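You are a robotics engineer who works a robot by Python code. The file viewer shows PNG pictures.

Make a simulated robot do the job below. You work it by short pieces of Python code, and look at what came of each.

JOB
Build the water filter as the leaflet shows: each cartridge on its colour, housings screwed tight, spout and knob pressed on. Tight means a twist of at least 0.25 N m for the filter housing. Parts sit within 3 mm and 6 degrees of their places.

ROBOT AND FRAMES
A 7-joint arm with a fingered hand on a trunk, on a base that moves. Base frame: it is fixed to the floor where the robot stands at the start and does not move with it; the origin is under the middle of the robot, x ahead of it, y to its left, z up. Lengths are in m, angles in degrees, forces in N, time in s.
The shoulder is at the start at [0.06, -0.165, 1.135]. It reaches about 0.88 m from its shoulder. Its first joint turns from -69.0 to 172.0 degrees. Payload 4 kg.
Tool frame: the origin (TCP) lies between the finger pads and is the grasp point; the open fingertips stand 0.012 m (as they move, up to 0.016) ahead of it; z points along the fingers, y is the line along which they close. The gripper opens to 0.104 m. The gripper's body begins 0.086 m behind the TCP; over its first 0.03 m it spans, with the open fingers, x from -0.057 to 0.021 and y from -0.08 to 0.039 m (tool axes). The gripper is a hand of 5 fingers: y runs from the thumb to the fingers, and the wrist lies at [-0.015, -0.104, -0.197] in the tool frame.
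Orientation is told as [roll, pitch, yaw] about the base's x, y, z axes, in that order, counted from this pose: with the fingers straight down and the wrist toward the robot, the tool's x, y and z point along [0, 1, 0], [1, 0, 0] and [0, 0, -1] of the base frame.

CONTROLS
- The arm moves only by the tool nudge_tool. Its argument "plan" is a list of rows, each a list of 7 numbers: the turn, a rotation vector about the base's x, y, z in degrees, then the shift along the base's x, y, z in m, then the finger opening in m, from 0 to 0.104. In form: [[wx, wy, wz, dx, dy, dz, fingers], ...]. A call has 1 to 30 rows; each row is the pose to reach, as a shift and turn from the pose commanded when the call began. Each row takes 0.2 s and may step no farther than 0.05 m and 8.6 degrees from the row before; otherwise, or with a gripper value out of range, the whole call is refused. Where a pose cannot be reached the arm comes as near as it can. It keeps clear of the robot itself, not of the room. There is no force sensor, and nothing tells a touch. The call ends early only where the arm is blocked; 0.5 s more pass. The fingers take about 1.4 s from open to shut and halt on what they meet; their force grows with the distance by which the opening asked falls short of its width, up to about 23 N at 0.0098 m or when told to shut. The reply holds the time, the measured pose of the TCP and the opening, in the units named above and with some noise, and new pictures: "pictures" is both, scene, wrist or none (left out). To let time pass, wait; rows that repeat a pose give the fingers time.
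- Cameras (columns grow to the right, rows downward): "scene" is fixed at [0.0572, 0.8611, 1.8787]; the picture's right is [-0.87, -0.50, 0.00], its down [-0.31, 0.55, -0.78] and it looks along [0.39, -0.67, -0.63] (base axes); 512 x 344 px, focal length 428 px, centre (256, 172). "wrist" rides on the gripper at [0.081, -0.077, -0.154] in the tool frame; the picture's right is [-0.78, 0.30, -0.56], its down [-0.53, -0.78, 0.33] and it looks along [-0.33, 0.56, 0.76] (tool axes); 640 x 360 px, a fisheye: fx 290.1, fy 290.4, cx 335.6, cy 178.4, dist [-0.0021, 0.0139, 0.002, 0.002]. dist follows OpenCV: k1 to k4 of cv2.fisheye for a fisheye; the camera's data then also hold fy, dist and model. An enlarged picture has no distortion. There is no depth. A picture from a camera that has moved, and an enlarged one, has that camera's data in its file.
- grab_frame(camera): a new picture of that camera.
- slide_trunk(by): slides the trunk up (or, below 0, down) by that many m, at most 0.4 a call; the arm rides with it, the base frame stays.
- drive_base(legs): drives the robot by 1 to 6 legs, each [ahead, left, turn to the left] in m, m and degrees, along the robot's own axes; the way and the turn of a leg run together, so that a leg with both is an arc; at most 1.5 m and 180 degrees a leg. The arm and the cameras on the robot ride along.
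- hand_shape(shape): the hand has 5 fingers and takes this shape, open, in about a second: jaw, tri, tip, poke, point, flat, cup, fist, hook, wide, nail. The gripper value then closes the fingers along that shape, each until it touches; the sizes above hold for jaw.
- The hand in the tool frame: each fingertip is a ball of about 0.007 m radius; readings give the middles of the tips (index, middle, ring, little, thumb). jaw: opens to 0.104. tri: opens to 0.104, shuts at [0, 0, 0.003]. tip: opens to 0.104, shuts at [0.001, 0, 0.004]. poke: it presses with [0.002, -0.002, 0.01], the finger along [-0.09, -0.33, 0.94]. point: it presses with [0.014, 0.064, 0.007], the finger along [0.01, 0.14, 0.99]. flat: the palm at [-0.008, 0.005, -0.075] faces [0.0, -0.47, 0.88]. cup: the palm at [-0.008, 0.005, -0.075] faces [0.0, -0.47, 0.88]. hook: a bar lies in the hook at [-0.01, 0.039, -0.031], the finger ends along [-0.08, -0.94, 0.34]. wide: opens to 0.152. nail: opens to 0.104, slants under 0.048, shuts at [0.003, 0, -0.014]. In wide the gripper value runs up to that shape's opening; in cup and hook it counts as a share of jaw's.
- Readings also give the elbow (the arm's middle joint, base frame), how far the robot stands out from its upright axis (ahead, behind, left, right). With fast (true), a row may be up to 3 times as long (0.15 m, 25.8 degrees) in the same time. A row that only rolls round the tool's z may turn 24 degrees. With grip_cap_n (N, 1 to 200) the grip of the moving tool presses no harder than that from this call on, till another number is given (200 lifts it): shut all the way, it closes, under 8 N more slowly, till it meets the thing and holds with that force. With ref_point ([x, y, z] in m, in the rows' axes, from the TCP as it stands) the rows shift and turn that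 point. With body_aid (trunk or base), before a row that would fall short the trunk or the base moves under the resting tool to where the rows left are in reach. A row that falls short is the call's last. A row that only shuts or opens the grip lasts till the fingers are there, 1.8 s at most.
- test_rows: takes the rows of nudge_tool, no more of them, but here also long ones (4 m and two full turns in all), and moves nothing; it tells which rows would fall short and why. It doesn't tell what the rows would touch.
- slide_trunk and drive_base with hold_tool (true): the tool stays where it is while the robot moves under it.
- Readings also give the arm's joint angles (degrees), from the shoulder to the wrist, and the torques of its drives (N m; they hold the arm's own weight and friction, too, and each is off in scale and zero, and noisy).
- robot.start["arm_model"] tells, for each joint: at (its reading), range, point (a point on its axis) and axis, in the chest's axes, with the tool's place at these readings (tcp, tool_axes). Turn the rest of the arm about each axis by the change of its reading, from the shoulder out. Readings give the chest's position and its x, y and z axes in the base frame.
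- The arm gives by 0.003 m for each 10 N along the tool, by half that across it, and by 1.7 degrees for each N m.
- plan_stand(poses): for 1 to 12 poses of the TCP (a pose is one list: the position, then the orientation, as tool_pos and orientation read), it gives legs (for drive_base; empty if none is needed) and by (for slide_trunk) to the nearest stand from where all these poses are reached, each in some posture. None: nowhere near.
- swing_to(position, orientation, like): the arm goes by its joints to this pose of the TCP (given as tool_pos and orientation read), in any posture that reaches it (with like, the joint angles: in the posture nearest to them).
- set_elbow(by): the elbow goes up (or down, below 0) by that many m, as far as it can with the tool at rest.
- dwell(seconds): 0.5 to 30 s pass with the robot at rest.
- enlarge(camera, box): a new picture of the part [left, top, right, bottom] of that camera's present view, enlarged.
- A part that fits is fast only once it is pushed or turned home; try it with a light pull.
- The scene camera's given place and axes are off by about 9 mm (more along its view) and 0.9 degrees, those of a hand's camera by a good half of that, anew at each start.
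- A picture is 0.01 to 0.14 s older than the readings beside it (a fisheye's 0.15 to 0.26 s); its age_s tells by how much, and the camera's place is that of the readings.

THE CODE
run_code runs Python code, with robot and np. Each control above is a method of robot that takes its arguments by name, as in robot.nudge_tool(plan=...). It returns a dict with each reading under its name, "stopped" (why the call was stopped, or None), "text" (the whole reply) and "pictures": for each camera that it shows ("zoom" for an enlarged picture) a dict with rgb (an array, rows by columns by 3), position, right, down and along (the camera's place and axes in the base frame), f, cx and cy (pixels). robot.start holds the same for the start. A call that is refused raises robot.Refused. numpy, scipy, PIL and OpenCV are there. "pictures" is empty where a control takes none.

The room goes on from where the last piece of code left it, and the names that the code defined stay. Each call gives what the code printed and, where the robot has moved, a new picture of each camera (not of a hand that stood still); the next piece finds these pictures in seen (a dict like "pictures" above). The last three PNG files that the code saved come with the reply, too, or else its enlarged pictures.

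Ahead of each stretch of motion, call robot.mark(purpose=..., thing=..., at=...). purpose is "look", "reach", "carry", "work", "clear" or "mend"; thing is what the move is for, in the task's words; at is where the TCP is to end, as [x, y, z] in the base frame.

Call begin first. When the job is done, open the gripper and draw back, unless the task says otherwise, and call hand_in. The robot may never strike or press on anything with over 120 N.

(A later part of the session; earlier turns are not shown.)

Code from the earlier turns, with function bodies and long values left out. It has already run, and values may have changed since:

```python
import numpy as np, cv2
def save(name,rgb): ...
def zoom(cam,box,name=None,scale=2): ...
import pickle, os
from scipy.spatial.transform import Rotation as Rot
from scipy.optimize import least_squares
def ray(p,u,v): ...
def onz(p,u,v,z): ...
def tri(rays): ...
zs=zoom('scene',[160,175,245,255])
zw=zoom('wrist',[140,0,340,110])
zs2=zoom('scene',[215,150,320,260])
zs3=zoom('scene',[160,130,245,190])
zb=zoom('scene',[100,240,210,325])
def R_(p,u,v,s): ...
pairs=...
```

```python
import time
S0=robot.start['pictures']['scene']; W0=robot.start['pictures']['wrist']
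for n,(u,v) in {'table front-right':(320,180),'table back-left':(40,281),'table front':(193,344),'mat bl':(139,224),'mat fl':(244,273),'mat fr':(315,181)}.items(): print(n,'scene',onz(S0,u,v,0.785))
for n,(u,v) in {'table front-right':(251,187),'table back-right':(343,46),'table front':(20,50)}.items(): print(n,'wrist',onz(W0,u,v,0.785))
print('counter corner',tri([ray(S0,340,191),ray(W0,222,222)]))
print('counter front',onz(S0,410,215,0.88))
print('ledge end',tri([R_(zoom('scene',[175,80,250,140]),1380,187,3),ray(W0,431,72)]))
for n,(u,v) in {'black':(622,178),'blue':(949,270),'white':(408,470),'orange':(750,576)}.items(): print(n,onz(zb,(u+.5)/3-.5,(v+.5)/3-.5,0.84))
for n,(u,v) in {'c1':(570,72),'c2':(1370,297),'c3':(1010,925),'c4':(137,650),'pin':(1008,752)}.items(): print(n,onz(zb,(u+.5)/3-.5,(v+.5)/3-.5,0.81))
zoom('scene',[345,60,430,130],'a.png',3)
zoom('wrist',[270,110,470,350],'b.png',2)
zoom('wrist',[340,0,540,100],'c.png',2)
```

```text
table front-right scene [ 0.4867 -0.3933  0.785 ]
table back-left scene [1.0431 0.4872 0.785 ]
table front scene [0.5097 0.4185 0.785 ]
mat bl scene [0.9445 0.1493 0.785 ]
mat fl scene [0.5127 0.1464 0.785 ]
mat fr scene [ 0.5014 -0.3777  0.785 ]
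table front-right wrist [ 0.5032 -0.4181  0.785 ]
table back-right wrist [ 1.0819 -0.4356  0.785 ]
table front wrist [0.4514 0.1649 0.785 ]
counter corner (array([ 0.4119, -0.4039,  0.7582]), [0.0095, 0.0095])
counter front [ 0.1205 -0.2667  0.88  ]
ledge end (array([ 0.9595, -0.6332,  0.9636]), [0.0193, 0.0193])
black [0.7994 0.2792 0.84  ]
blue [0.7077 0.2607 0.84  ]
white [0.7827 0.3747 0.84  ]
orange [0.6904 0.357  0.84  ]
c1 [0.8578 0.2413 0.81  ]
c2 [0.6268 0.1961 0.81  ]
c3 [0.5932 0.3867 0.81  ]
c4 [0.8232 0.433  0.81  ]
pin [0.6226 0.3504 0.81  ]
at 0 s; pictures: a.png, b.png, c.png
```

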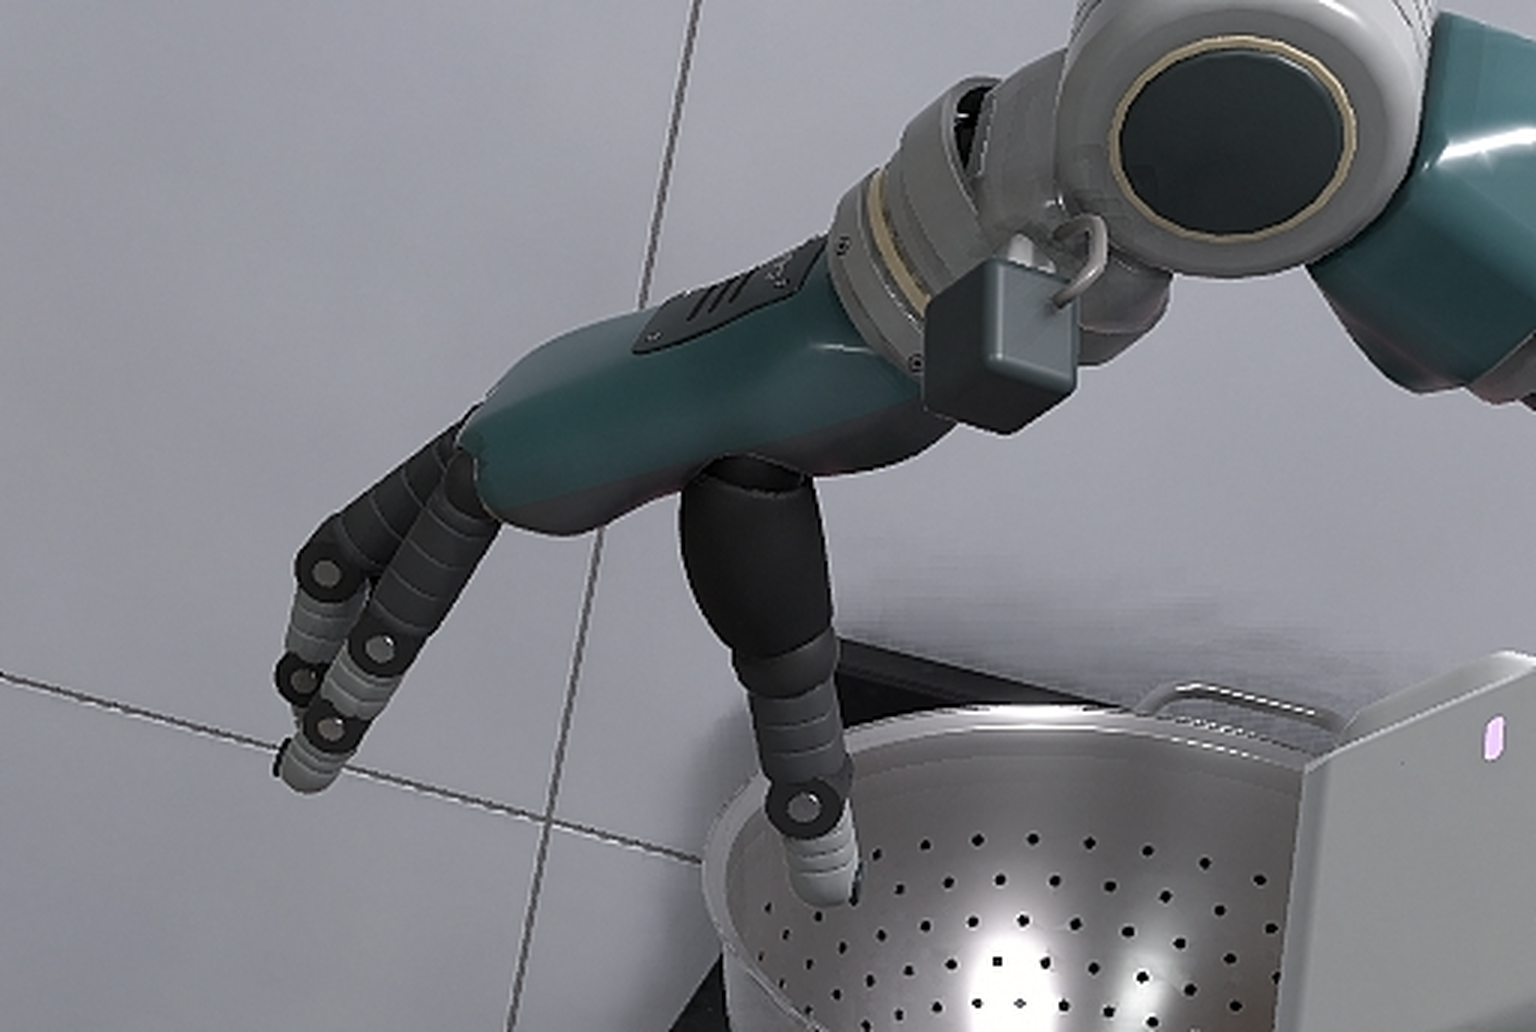

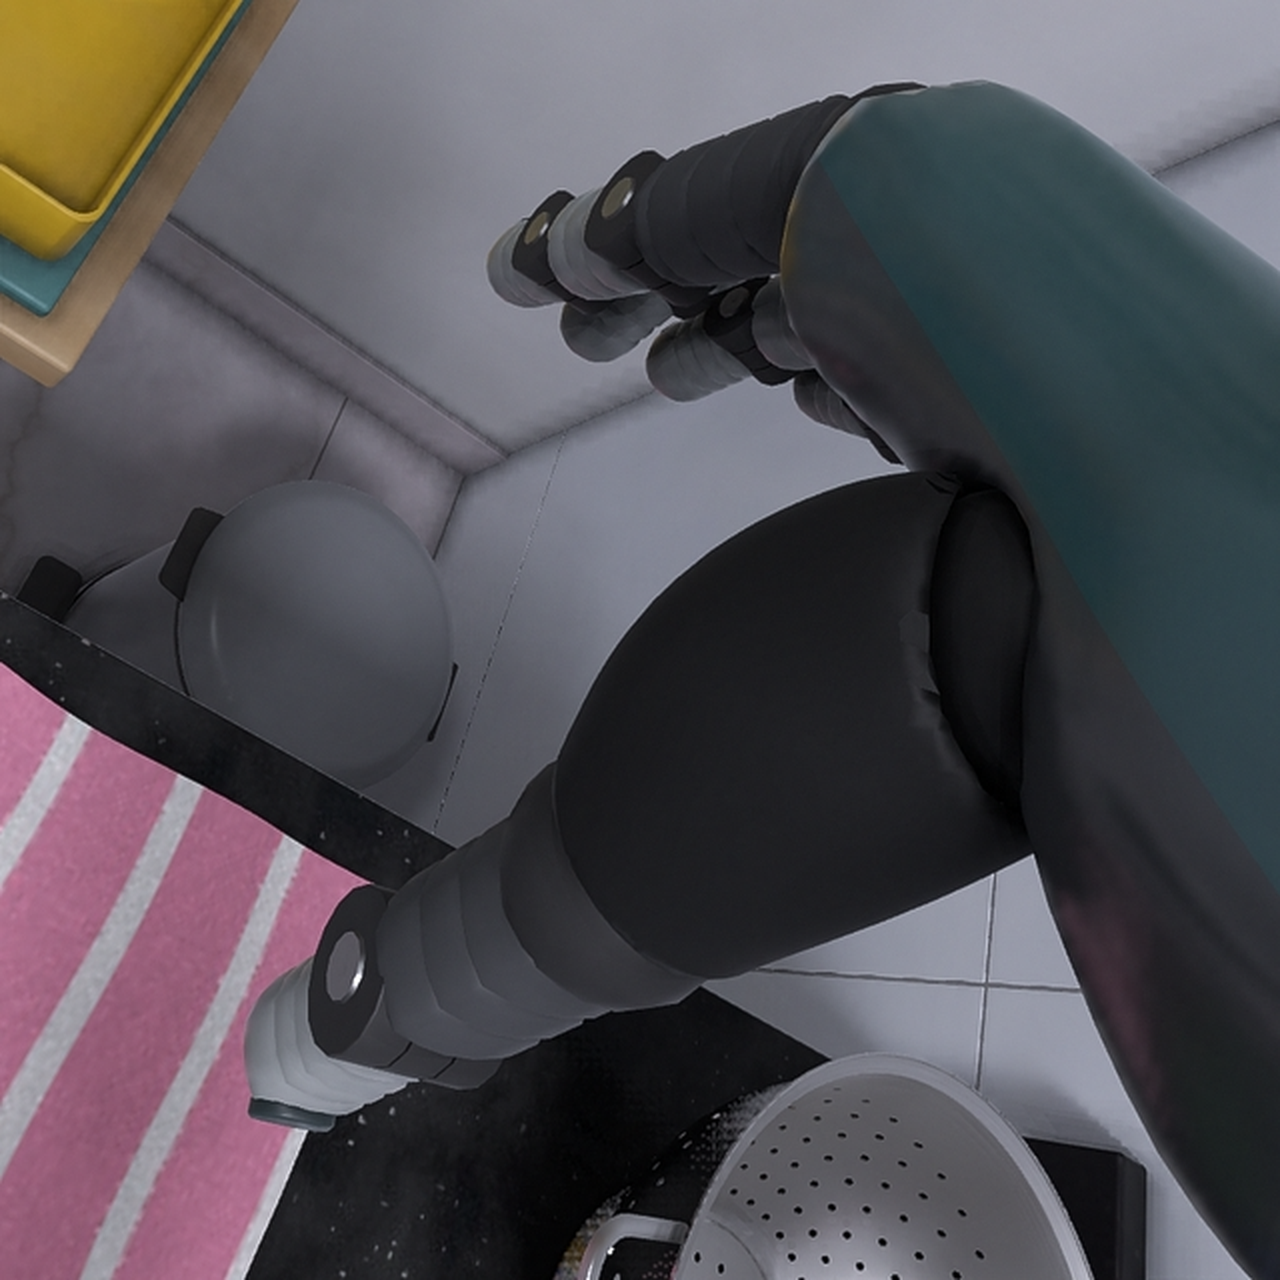

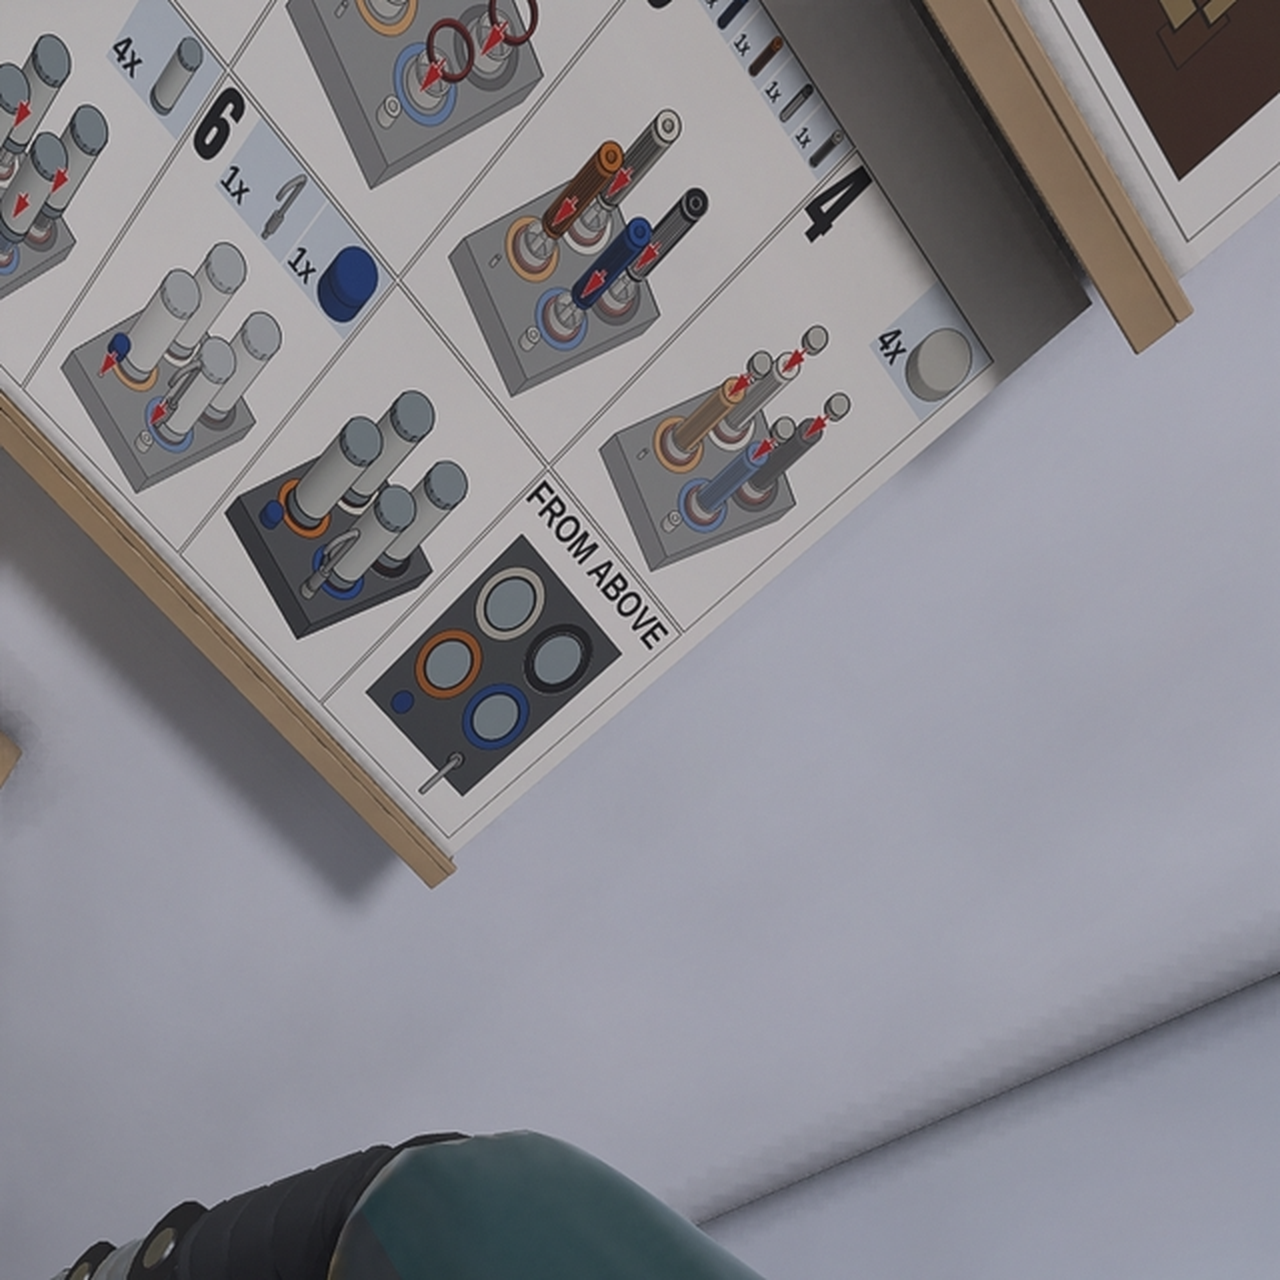

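```python
import matplotlib
```

```text
Traceback (most recent call last):
  File "code7", line 2, in <module>
    import matplotlib
ModuleNotFoundError: No module named 'matplotlib'
at 0 s; pictures: none, as the robot has not moved
```

```python
t=time.time()
for b in ([100,130,185,187],[100,130,185.33,187.33],[100,130,164,173]):
    p=zoom('scene',b); print(p['f'],p['cx'],p['cy'],p['rgb'].shape,time.time()-t)
for b in ([300,150,400,250],[300,150,400,200],[300,150,380,260],[200,50,500,350],[0,0,640,360],[0,0,200,200]):
    try:
        p=zoom('wrist',b); print(b,p['f'],p['cx'],p['cy'],p['rgb'].shape,p['position'],p['along'],time.time()-t)
    except Exception as e: print(b,e)
print(os.listdir('.')[:20], os.cpu_count())
save('a.png',np.zeros((8,8,3),np.uint8))
```

```text
2577.7 939.7 253.3 (344, 512, 3) 1.0122311115264893
2568.6 936.4 252.1 (344, 512, 3) 1.6426019668579102
3423.5 1248.0 336.0 (344, 512, 3) 2.1919939517974854
[300, 150, 400, 250] 1795.1 226.0 179.5 (640, 640, 3) [ 0.2653 -0.3546  1.2884] [ 0.556  -0.335  -0.7607] 3.6394550800323486
[300, 150, 400, 200] 1827.1 226.0 341.4 (640, 640, 3) [ 0.2653 -0.3546  1.2884] [ 0.556  -0.335  -0.7607] 5.112743139266968
[300, 150, 380, 260] 1642.8 293.8 162.0 (640, 640, 3) [ 0.2653 -0.3546  1.2884] [ 0.556  -0.335  -0.7607] 6.719343423843384
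[200, 50, 500, 350] 487.9 282.1 264.0 (640, 640, 3) [ 0.2653 -0.3546  1.2884] [ 0.556  -0.335  -0.7607] 8.421799421310425
[0, 0, 640, 360] 149.2 319.8 319.8 (640, 640, 3) [ 0.2653 -0.3546  1.2884] [ 0.556  -0.335  -0.7607] 10.11025357246399
[0, 0, 200, 200] 149.2 319.8 319.8 (640, 640, 3) [ 0.2653 -0.3546  1.2884] [ 0.556  -0.335  -0.7607] 10.905697345733643
['now.json', '.link', '.new', 'a.png', '.mark', 'c.png', '.shown', 'printed.txt', 'pics', 'b.png'] 2
at 0 s; pictures: a.png
```

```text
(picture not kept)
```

```python
def mosaic(box,S=6):
    l,t,r,b=box; W=int((r-l)*S);H=int((b-t)*S); out=np.zeros((H,W,3),np.uint8)
    f=427.9*S; cx=(256-l)*S; cy=(172-t)*S
    tw,th=512/S,344/S
    nx=int(np.ceil((r-l)/(tw-2))); ny=int(np.ceil((b-t)/(th-2)))
    for i in range(nx):
        for j in range(ny):
            x0=min(l+i*(tw-2),512-tw); y0=min(t+j*(th-2),344-th)
            p=zoom('scene',[x0,y0,x0+tw,y0+th]); s=f/p['f']
            M=np.array([[s,0,cx-s*p['cx']+0.5*s-0.5],[0,s,cy-s*p['cy']+0.5*s-0.5]])
            w=cv2.warpAffine(p['rgb'],M,(W,H),flags=cv2.INTER_CUBIC,borderMode=cv2.BORDER_REPLICATE)
            m=np.zeros((344,512),np.uint8); m[(3 if j else 0):, (3 if i else 0):]=1
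            m=cv2.warpAffine(m,M,(W,H),flags=cv2.INTER_NEAREST)>0
            out[m]=w[m]
    q=dict(p); q.update(rgb=out,f=f,cx=cx,cy=cy,cam='scene'); return q
M0=mosaic([95,128,325,330]); save('a.png',M0['rgb'])
AM=robot.start['arm_model']; Q0=np.array(AM['at']); AP=np.array(AM['point']); AA=np.array(AM['axis']); AA/=np.linalg.norm(AA,axis=1)[:,None]; RNG=np.array(AM['range'])
T0p=np.array(AM['tcp']); T0R=Rot.from_matrix(np.array(AM['tool_axes']).T).as_matrix()
def rv(w): return cv2.Rodrigues(np.asarray(w,float))[0]
def fk(q,full=False):
    R=np.eye(3);t=np.zeros(3);P=[];A=[]
    for i in range(7):
        P.append(R@AP[i]+t);A.append(R@AA[i])
        Ri=rv(AA[i]*np.radians(q[i]-Q0[i])); t=t+R@(AP[i]-Ri@AP[i]); R=R@Ri
    p=R@T0p+t;Rt=R@T0R
    return (p,Rt,np.array(P),np.array(A)) if full else (p,Rt)
RD=np.array([[0,1,0],[1,0,0],[0,0,-1.]]).T
def ori2R(o): return Rot.from_euler('xyz',o,degrees=True).as_matrix()@RD
def R2ori(R): return Rot.from_matrix(R@RD.T).as_euler('xyz',degrees=True)
def ik(p,R,q0,n=60):
    q=np.array(q0,float); mid=RNG.mean(1); half=(RNG[:,1]-RNG[:,0])/2
    for it in range(n):
        pp,RR,P,A=fk(q,True)
        e=np.r_[p-pp,0.3*cv2.Rodrigues(R@RR.T)[0].ravel()]
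        J=np.vstack([np.cross(A,pp-P).T,0.3*A.T])
        Jp=J.T@np.linalg.inv(J@J.T+1e-4*np.eye(6))
        g=-0.1*((q-mid)/half)**5 if it<n-10 else np.zeros(7)
        dq=Jp@e+(np.eye(7)-Jp@J)@g
        dq*=min(1,0.3/ (abs(dq).max()+1e-9))
        q=np.clip(q+np.degrees(dq),RNG[:,0]+2,RNG[:,1]-2)
    return q,np.linalg.norm(e)
def yawrange(X,chest,head=0):
    Rh=rv([0,0,np.radians(head)]); p=Rh.T@(np.array(X)-chest); ok=[]
    for sgn in (1,-1):
        q=Q0
        for y in range(0,181,15):
            q2,e=ik(p,Rh.T@ori2R([0,0,sgn*y]),q,25 if y else 60)
            if e<0.002: ok.append(sgn*y); q=q2
    return (min(ok),max(ok)) if ok else None
pts={'farcap':(0.89,-0.37,0.8),'hous3':(0.91,-0.28,0.92),'ringA':(0.6,-0.14,0.79),'ringB':(0.6,0.05,0.79),'white':(0.78,0.37,0.82),'whiteH':(0.78,0.37,0.95),'whiteHH':(0.78,0.37,1.1),'blueH':(0.7,0.26,0.95),'knob':(0.62,0.35,0.83)}
for ch in ([0.2,0.15,1.135],[0.2,0.2,1.2],[0.2,0.2,1.3],[0.2,0.3,1.2]):
    print(ch,{k:yawrange(v,np.array(ch)) for k,v in pts.items()})
```

```text
[0.2, 0.15, 1.135] {'farcap': (-75, 0), 'hous3': (-90, 30), 'ringA': (-75, 180), 'ringB': (-30, 180), 'white': (-30, 105), 'whiteH': (-30, 120), 'whiteHH': (-30, 105), 'blueH': (-105, 180), 'knob': (-60, 180)}
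[0.2, 0.2, 1.2] {'farcap': None, 'hous3': (-75, 0), 'ringA': (-120, 180), 'ringB': (-45, 180), 'white': (-45, 120), 'whiteH': (-60, 135), 'whiteHH': (-60, 120), 'blueH': (-90, 180), 'knob': (-15, 180)}
[0.2, 0.2, 1.3] {'farcap': None, 'hous3': (-60, -15), 'ringA': (-120, 180), 'ringB': (-75, 180), 'white': (-30, 90), 'whiteH': (-45, 120), 'whiteHH': (-60, 135), 'blueH': (-90, 180), 'knob': (-45, 180)}
[0.2, 0.3, 1.2] {'farcap': None, 'hous3': None, 'ringA': (-150, 165), 'ringB': (-75, 180), 'white': (-105, 135), 'whiteH': (-105, 150), 'whiteHH': (-90, 135), 'blueH': (-90, 180), 'knob': (-15, 180)}
at 0 s; pictures: a.png
```

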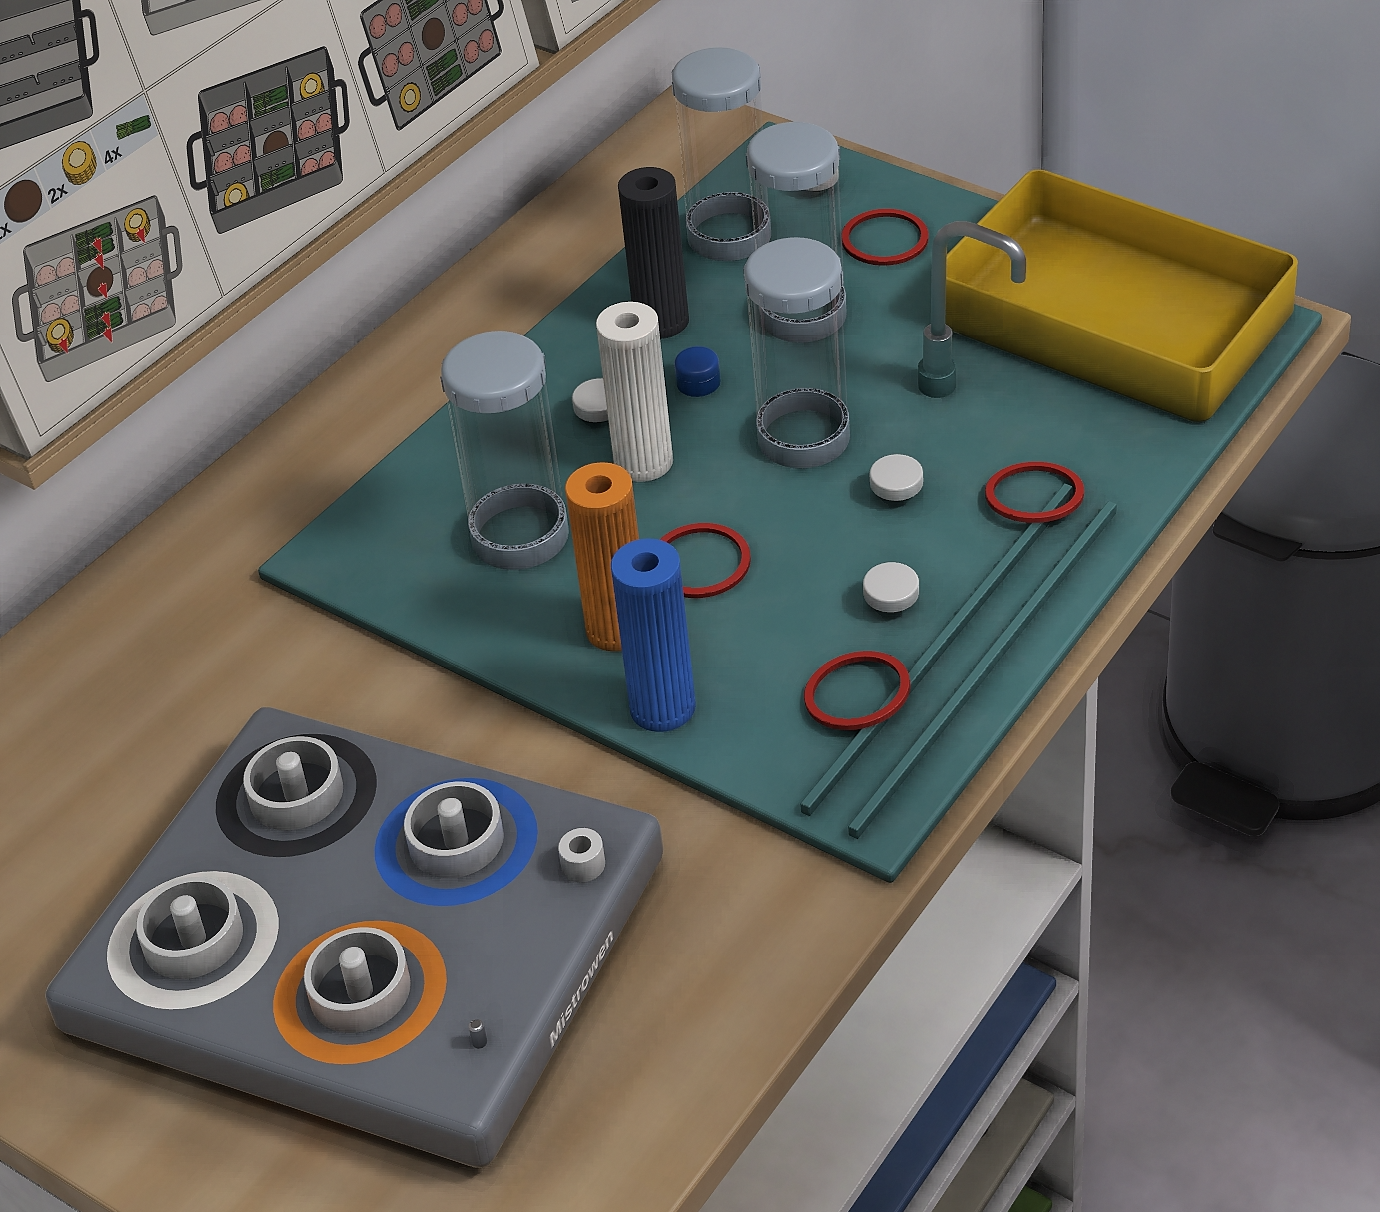

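```python
from scipy.ndimage import map_coordinates, gaussian_filter
CAL={'scene':np.zeros(6),'wrist':np.zeros(6)}
def campose(p,cal=None):
    c=(cal or CAL)[p['cam']]
    R=np.array([p['right'],p['down'],p['along']]).T
    if '_R' not in p:
        u,s,vt=np.linalg.svd(R); p['_R']=u@vt
    R=p['_R']; o=np.array(p['position'])
    return o+R@c[:3], R@rv(c[3:])
def proj(p,X,cal=None,pose=None):
    o,R=pose or campose(p,cal); Y=(np.atleast_2d(X)-o)@R
    if p.get('model')=='fisheye':
        r=np.hypot(Y[:,0],Y[:,1])+1e-12; th=np.arctan2(r,Y[:,2]); k=p['dist']; td=th*(1+k[0]*th**2+k[1]*th**4+k[2]*th**6+k[3]*th**8)
        return np.c_[p['f']*td*Y[:,0]/r+p['cx'],p['fy']*td*Y[:,1]/r+p['cy']]-0.5
    return np.c_[p['f']*Y[:,0]/Y[:,2]+p['cx'],p['f']*Y[:,1]/Y[:,2]+p['cy']]-0.5
def rays(p,uv,cal=None,pose=None):
    o,R=pose or campose(p,cal); uv=np.atleast_2d(uv).astype(float)+0.5
    if p.get('model')=='fisheye':
        K=np.array([[p['f'],0,p['cx']],[0,p['fy'],p['cy']],[0,0,1]]); xy=cv2.fisheye.undistortPoints(uv[None],K,np.array(p['dist']))[0]
    else: xy=(uv-[p['cx'],p['cy']])/p['f']
    d=np.c_[xy,np.ones(len(xy))]@R.T
    return o,d/np.linalg.norm(d,axis=1)[:,None]
def at_z(p,u,v,z):
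    o,d=rays(p,[[u,v]]); return o+d[0]*(z-o[2])/d[0,2]
def circ(c,r,th,n=None):
    P=np.c_[r*np.cos(th),r*np.sin(th),0*th]
    if n is not None: P=P@rv([-n[1],n[0],0]).T
    return P+np.array(c)
def edges(p,c,r,w=4,n=None,th=None,minG=3,pol=0,col=None):
    if th is None: th=np.linspace(0,2*np.pi,90,endpoint=False)
    if '_g' not in p: p['_g']=gaussian_filter(p['rgb'].astype(np.float32),(0.8,0.8,0))
    U=proj(p,circ(c,r,th,n)); T=proj(p,circ(c,r,th+0.01,n))-U; T/=np.linalg.norm(T,axis=1)[:,None]; N=np.c_[T[:,1],-T[:,0]]
    N*=np.sign(((U-proj(p,c))*N).sum(1))[:,None]
    s=np.arange(-w-1,w+1.01,0.25); G=0
    for k in (-1,0,1):
        XY=U[:,None]+k*T[:,None]+s[None,:,None]*N[:,None]
        G=G+np.stack([map_coordinates(p['_g'][...,ch],[XY[...,1],XY[...,0]],order=1,mode='nearest') for ch in range(3)],-1)/3
    D=(G[:,4:]-G[:,:-4]); ss=s[2:-2]
    if col is not None: g=D@np.array(col,float)
    elif pol: g=pol*D.mean(-1)
    else: g=np.linalg.norm(D,axis=-1)/1.7
    i=g.argmax(1); gm=g.max(1); H,W=p['rgb'].shape[:2]
    ok=(gm>minG)&(i>0)&(i<len(ss)-1)&(U[:,0]>3)&(U[:,1]>3)&(U[:,0]<W-4)&(U[:,1]<H-4)
    return (U+ss[i][:,None]*N)[ok]
def cres(p,E,c,r,n=None,cal=None,pose=None):
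    "distance of edge rays from the circle, across the ray, in m"
    o,d=rays(p,E,cal,pose); c=np.array(c)
    nn=np.array([0,0,1.]) if n is None else rv([-n[1],n[0],0])[:,2]
    t=((c-o)@nn)/(d@nn); Y=o+d*t[:,None]-c; rr=np.linalg.norm(Y,axis=1); e=Y/rr[:,None]
    tg=np.cross(nn,e); m=np.cross(tg,d); m/=np.linalg.norm(m,axis=1)[:,None]
    return (rr-r)*abs((e*m).sum(1))
def fitc(p,c,r,ws=(6,3,2),fixr=False,**k):
    c=np.array(c,float)
    for w in ws:
        E=edges(p,c,r,w,**k)
        if len(E)<8: return c,r,E[:0],9
        f=lambda x: cres(p,E,[x[0],x[1],c[2]],r if fixr else x[2])*1000
        sc=np.linalg.norm(c-campose(p)[0])/p['f']*1000
        s=least_squares(f,[c[0],c[1],r],loss='cauchy',f_scale=0.6*sc,x_scale=1e-3); c[:2]=s.x[:2]; r=r if fixr else s.x[2]
    e=f(s.x); ok=abs(e)<1.2*sc
    return c,r,E[ok],float(np.sqrt((e[ok]**2).mean()))
def draw(p,items,name,scale=1,crop=None,pts=None):
    im=cv2.resize(p['rgb'],None,fx=scale,fy=scale,interpolation=cv2.INTER_CUBIC)
    for it in items:
        c,r=it[:2]; n=it[2] if len(it)>2 else None
        U=(proj(p,circ(c,r,np.linspace(0,2*np.pi,37),n))+.5)*scale-.5
        for u in U[:-1]:
            if np.all(np.abs(u)<1e4): cv2.circle(im,tuple(np.round(u*8).astype(int)),8,(0,255,0),-1,cv2.LINE_AA,3)
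    if pts is not None:
        for u in (np.array(pts)+.5)*scale-.5: cv2.circle(im,tuple(np.round(u*8).astype(int)),8,(255,0,255),-1,cv2.LINE_AA,3)
    if crop is not None: im=im[int(crop[1]*scale):int(crop[3]*scale),int(crop[0]*scale):int(crop[2]*scale)]
    if name: save(name,im)
    return im
seeds={'col_k':(290,778,.832,.0235),'col_b':(452,825,.832,.0235),'col_w':(186,921,.832,.0235),'col_o':(356,968,.832,.0235),
'pr_k':(296,795,.814,.041),'pr_b':(456,841,.814,.041),'pr_w':(193,939,.814,.041),'pr_o':(360,991,.814,.041),
'sock':(580,846,.83,.0105),
'ringA':(1034,490,.794,.027),'ringB':(857,688,.794,.027),'ringC':(700,558,.792,.027),'ringD':(885,234,.792,.027),
'car_k':(647,183,.9,.016),'car_w':(627,321,.9,.016),'car_o':(599,485,.9,.016),'car_b':(646,562,.9,.016),
'cap1':(896,471,.805,.014),'cap2':(891,581,.805,.014)}
FIT={}
for k,(u,v,z,r) in seeds.items():
    c,r,E,e=fitc(M0,at_z(M0,u,v,z),r,ws=(4,2,2)); FIT[k]=(c,r,E); print(k,c,round(r,4),len(E),round(e,2))
draw(M0,[v[:2] for v in FIT.values()],'a.png',2,[40,700,700,1180]); draw(M0,[v[:2] for v in FIT.values()],'b.png',2,[540,150,1140,750]);
```

```text
col_k [0.798 0.282 0.832] 0.0225 63 0.28
col_b [0.7049 0.2636 0.832 ] 0.0223 60 0.26
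col_w [0.7796 0.3767 0.832 ] 0.0224 63 0.29
col_o [0.6889 0.3575 0.832 ] 0.024 90 0.13
pr_k [0.798 0.28  0.814] 0.0412 80 0.21
pr_b [0.706  0.2621 0.814 ] 0.0413 84 0.19
pr_w [0.7809 0.3754 0.814 ] 0.0413 90 0.2
pr_o [0.6889 0.3576 0.814 ] 0.0414 90 0.19
sock [0.6397 0.2421 0.83  ] 0.011 88 0.11
ringA [ 0.5828 -0.13    0.794 ] 0.0267 61 0.37
ringB [0.5915 0.0556 0.794 ] 0.0257 51 0.32
ringC [0.7245 0.0164 0.792 ] 0.027 49 0.27
ringD [ 0.7936 -0.3006  0.792 ] 0.0271 64 0.36
car_k [ 0.8756 -0.1559  0.9   ] 0.018 83 0.14
car_w [ 0.8075 -0.0407  0.9   ] 0.018 88 0.1
car_o [0.7393 0.0802 0.9   ] 0.018 89 0.1
car_b [0.6827 0.1158 0.9   ] 0.018 90 0.11
cap1 [ 0.6563 -0.0945  0.805 ] 0.0158 87 0.13
cap2 [ 0.6117 -0.0147  0.805 ] 0.0158 87 0.17
at 0 s; pictures: a.png, b.png
```

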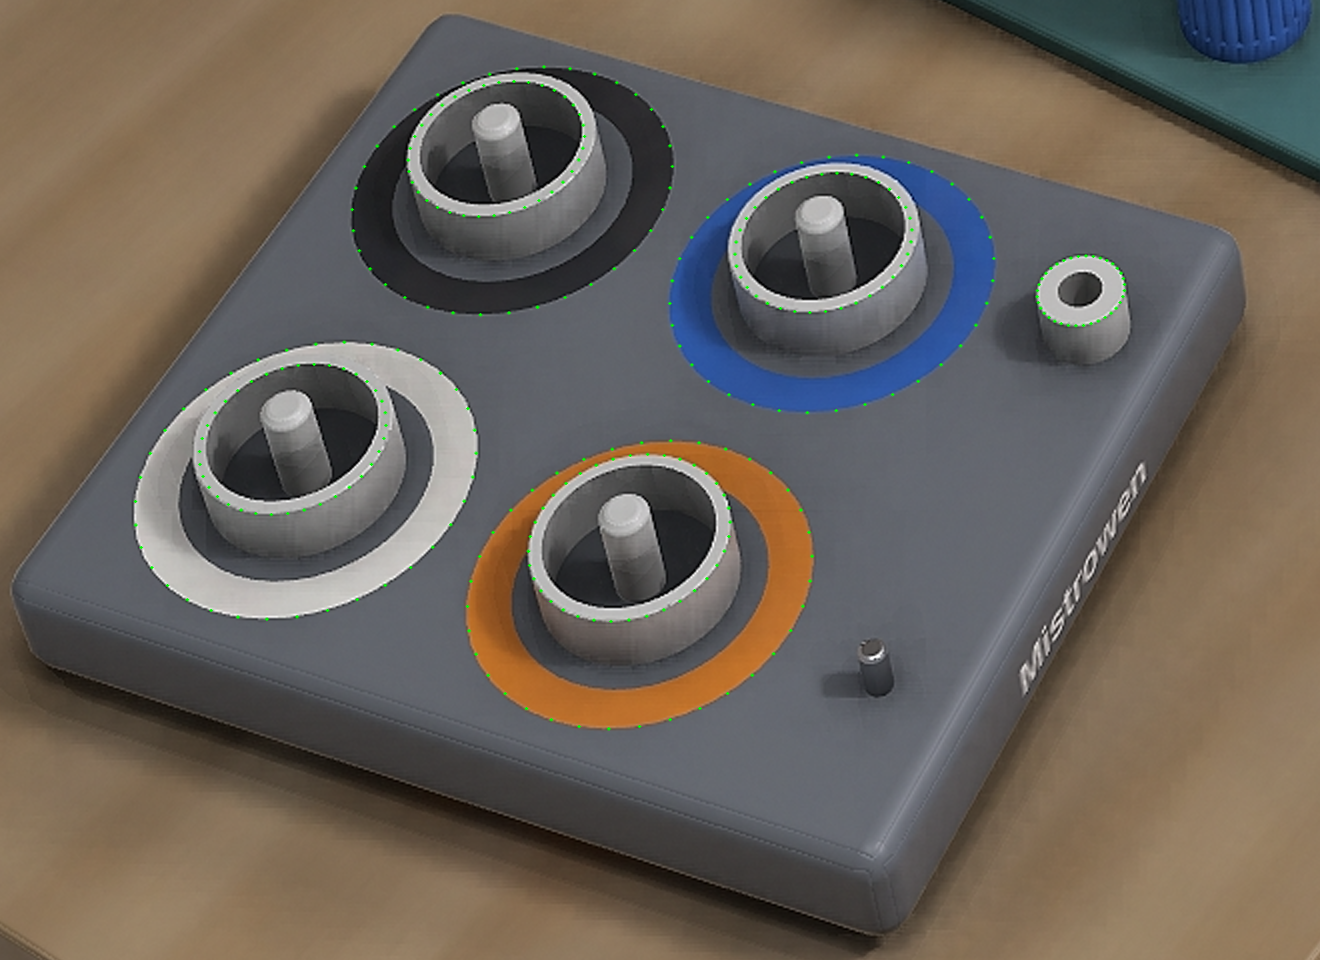

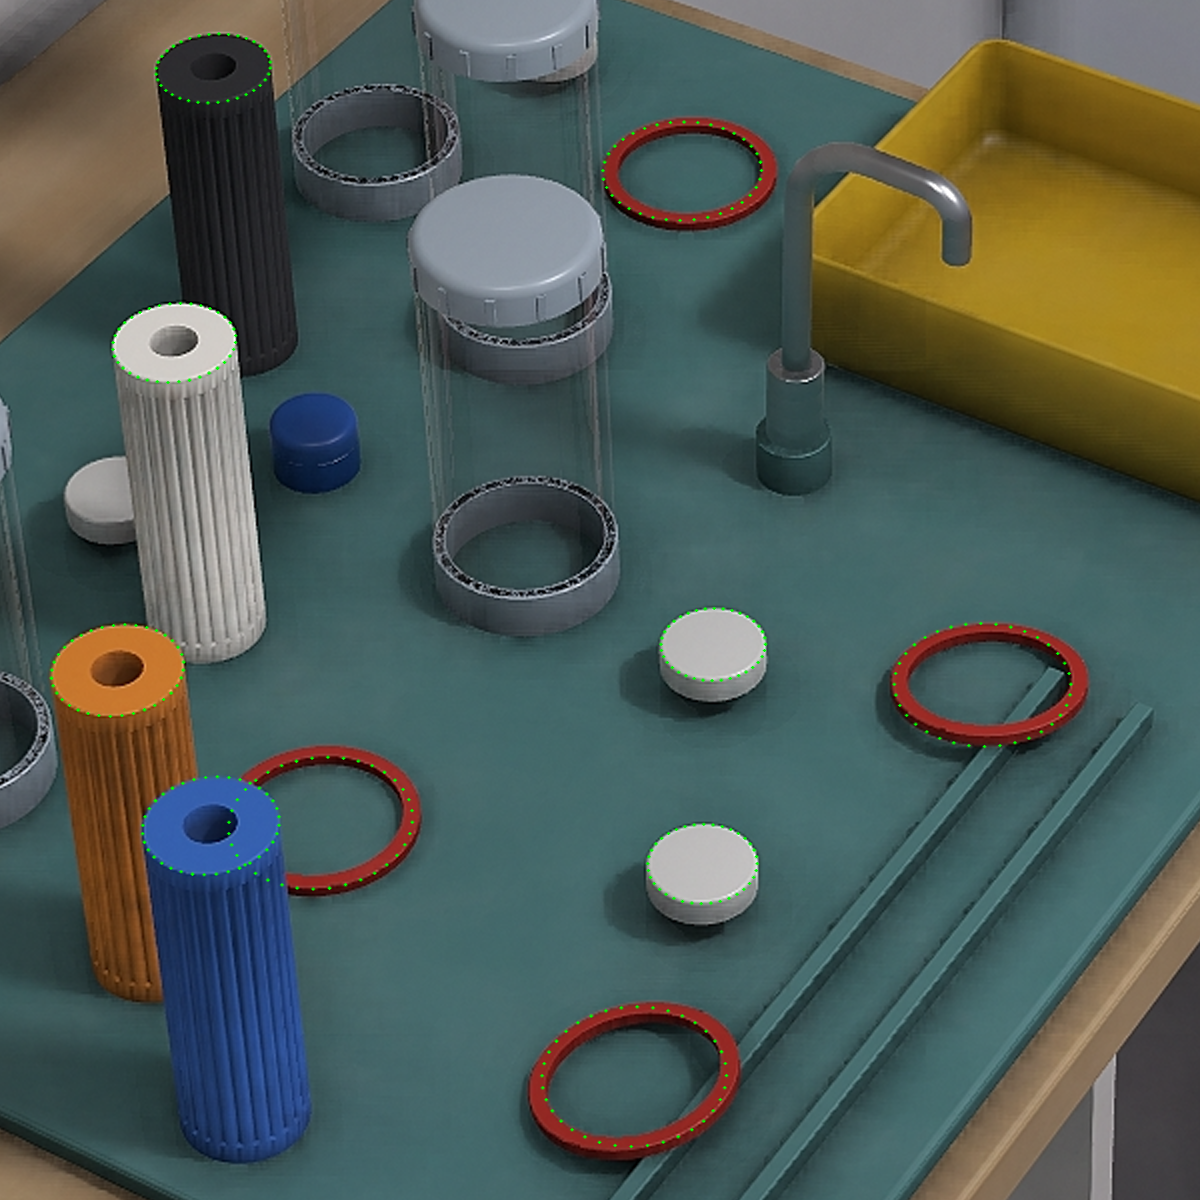

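```python
PICS=[]
def snap(cam,box):
    p=zoom(cam,[float(b) for b in box]); p['cam']=cam; return p
def frame(cam):
    p=robot.grab_frame(camera=cam)['pictures'][cam]; p['cam']=cam; return p
S0['cam']='scene';W0['cam']='wrist'
V0=[snap('wrist',b) for b in ([85,0,185,100],[150,0,250,100],[225,0,325,100])]
for p,n in zip(V0,'abc'): print(p['f'],p['cx'],p['cy'])
save('a.png',np.hstack([p['rgb'] for p in V0]))
p=snap('scene',[330,40,512,344]); 
im=cv2.resize(p['rgb'],None,fx=3,fy=3)
for z in (0.8,1.0,1.135):
    for x in (-0.1,0,0.1,0.2):
        for y in (0,0.15):
            u=(proj(p,[x,y,z])[0]*3).astype(int); cv2.circle(im,tuple(u),4,(255,255,0),-1); cv2.putText(im,f'{x},{y},{z}',tuple(u),0,0.45,(255,255,0))
save('b.png',im)
im=cv2.resize(W0['rgb'],None,fx=2,fy=2)
for z in (0.1,0.25):
  for a in range(-90,91,10):
    u=(proj(W0,[0.24*np.cos(np.radians(a)),0.24*np.sin(np.radians(a)),z])[0]*2).astype(int); cv2.circle(im,tuple(u),3,(255,255,0) if z<.2 else (255,0,0),-1)
save('c.png',im)
print(robot.grab_frame(camera='wrist').keys())
```

```text
798.9 1108.8 836.2
1143.3 996.4 961.6
1364.3 661.5 1017.8
dict_keys(['stopped', 'text', 'taken', 'pictures'])
at 0 s; pictures: a.png, b.png, c.png
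```

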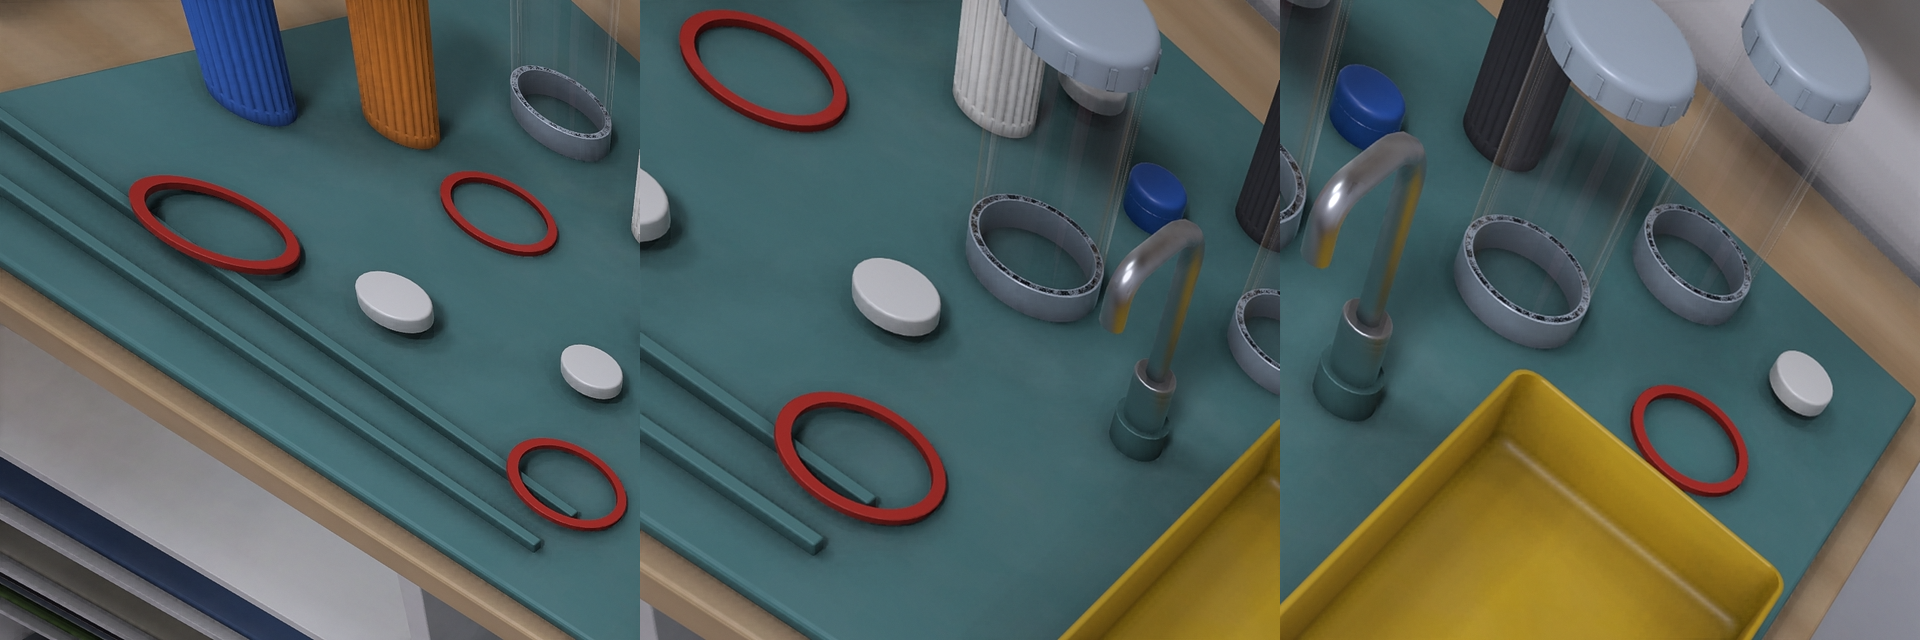

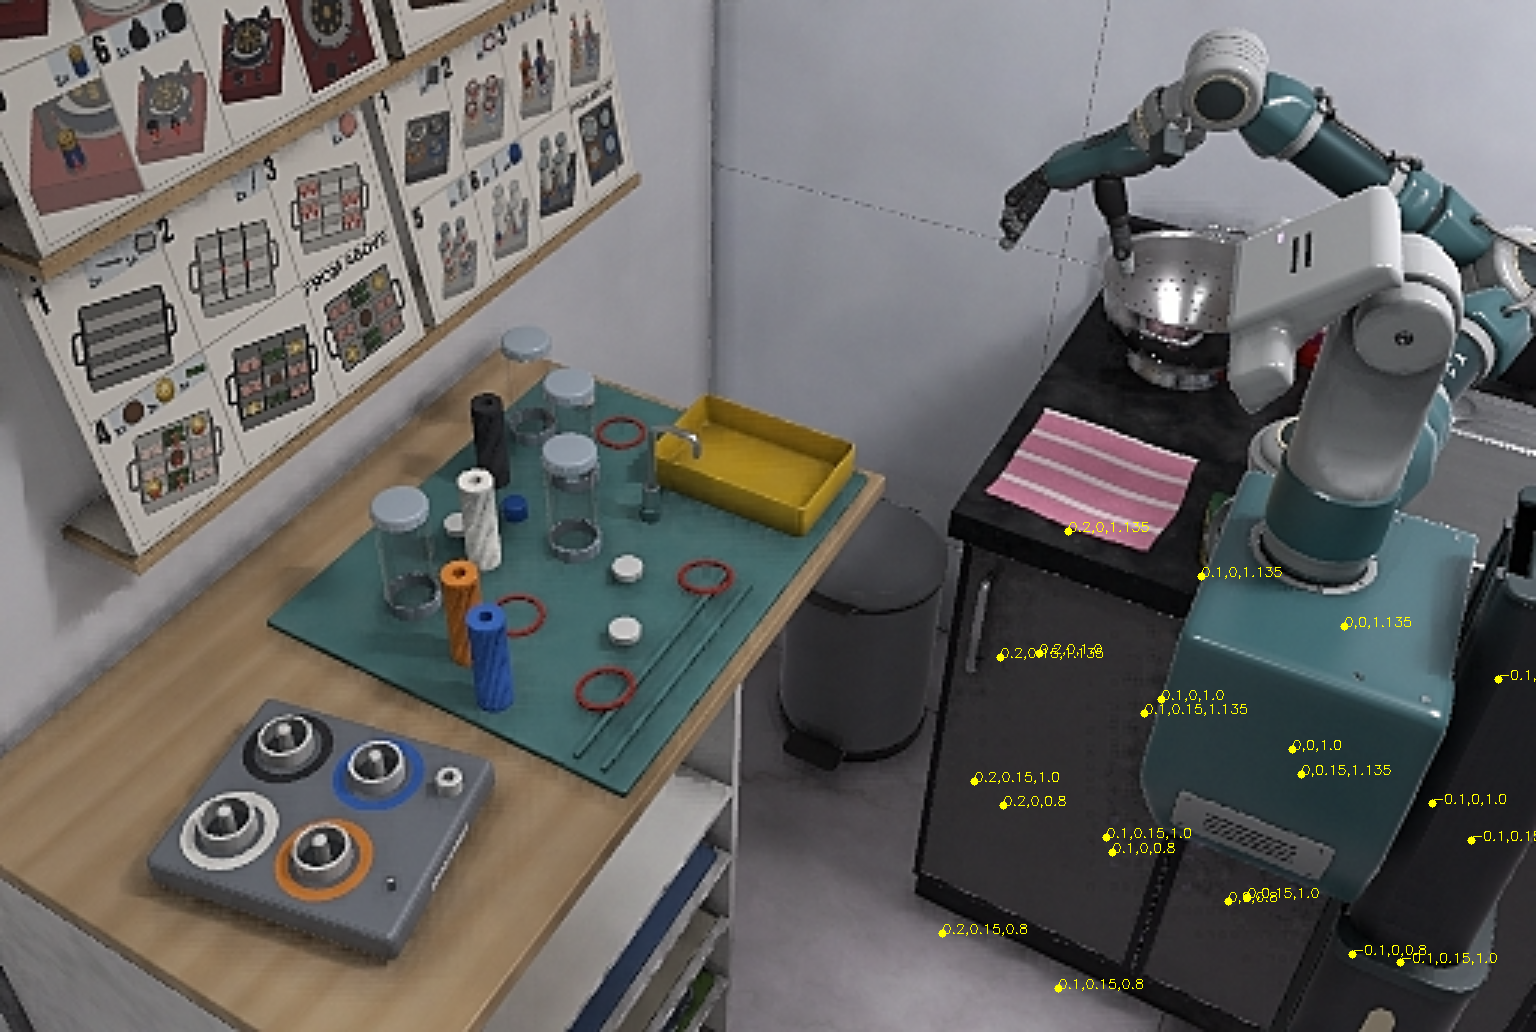

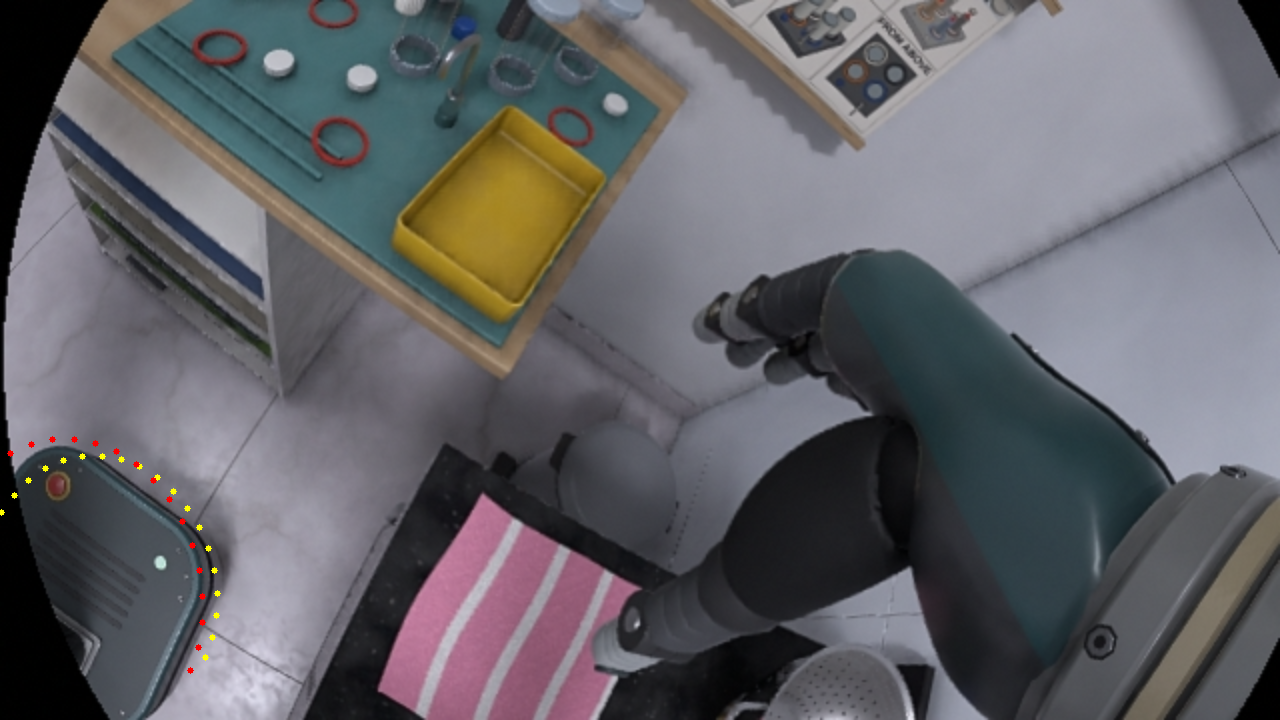

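```python
pts={'farcap':(0.89,-0.37,0.8),'ringD':(0.81,-0.32,0.79),'hous3':(0.91,-0.28,0.92),'ringA':(0.6,-0.14,0.79),'ringB':(0.6,0.05,0.79),'cap2':(0.62,-0.02,0.8),'white':(0.79,0.37,0.82),'whiteH':(0.79,0.37,0.95),'whiteHH':(0.79,0.37,1.1),'blueH':(0.71,0.26,0.95),'knob':(0.62,0.35,0.83)}
for ch,h in (([0.21,0.13,1.135],25),([0.21,0.13,1.22],25),([0.21,0.1,1.2],35),([0.21,0.08,1.18],20)):
    print(ch,h,{k:yawrange(v,np.array(ch),h) for k,v in pts.items()})
print(robot.plan_stand(poses=[[0.89,-0.37,0.8,0,0,0],[0.81,-0.32,0.79,0,0,10],[0.6,-0.14,0.79,0,0,70],[0.6,0.05,0.79,0,0,70],[0.79,0.37,0.82,0,0,30],[0.79,0.37,0.95,0,0,90],[0.79,0.37,0.95,0,0,-10],[0.62,0.35,0.83,0,0,30]])['text'])
```

```text
[0.21, 0.13, 1.135] 25 {'farcap': (-105, 15), 'ringD': (-165, 75), 'hous3': (-120, 45), 'ringA': (-90, 180), 'ringB': (-180, 180), 'cap2': (-60, 180), 'white': (-90, 150), 'whiteH': (-75, 150), 'whiteHH': (-60, 135), 'blueH': (-75, 180), 'knob': (-45, 180)}
[0.21, 0.13, 1.22] 25 {'farcap': (-90, 15), 'ringD': (-150, 60), 'hous3': (-120, 45), 'ringA': (-90, 180), 'ringB': (-45, 180), 'cap2': (-75, 135), 'white': (-75, 135), 'whiteH': (-75, 150), 'whiteHH': (-60, 150), 'blueH': (-75, 180), 'knob': (-15, 180)}
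[0.21, 0.1, 1.2] 35 {'farcap': (-105, -15), 'ringD': (-30, 60), 'hous3': (-135, 60), 'ringA': (-75, 180), 'ringB': (-45, 165), 'cap2': (-75, 180), 'white': (-90, 150), 'whiteH': (-75, 165), 'whiteHH': (-60, 150), 'blueH': (-60, 180), 'knob': (-45, 180)}
[0.21, 0.08, 1.18] 20 {'farcap': (-105, 30), 'ringD': (-165, 90), 'hous3': (-120, 60), 'ringA': (-90, 180), 'ringB': (-15, 180), 'cap2': (-45, 180), 'white': (-45, 120), 'whiteH': (-60, 135), 'whiteHH': (-45, 120), 'blueH': (-75, 180), 'knob': (-60, 180)}
legs: [[0.225, 0.075, 0.0], [0.0, 0.0, 30.0]]
by: 0.0
at 0 s; pictures: scene, wrist
```

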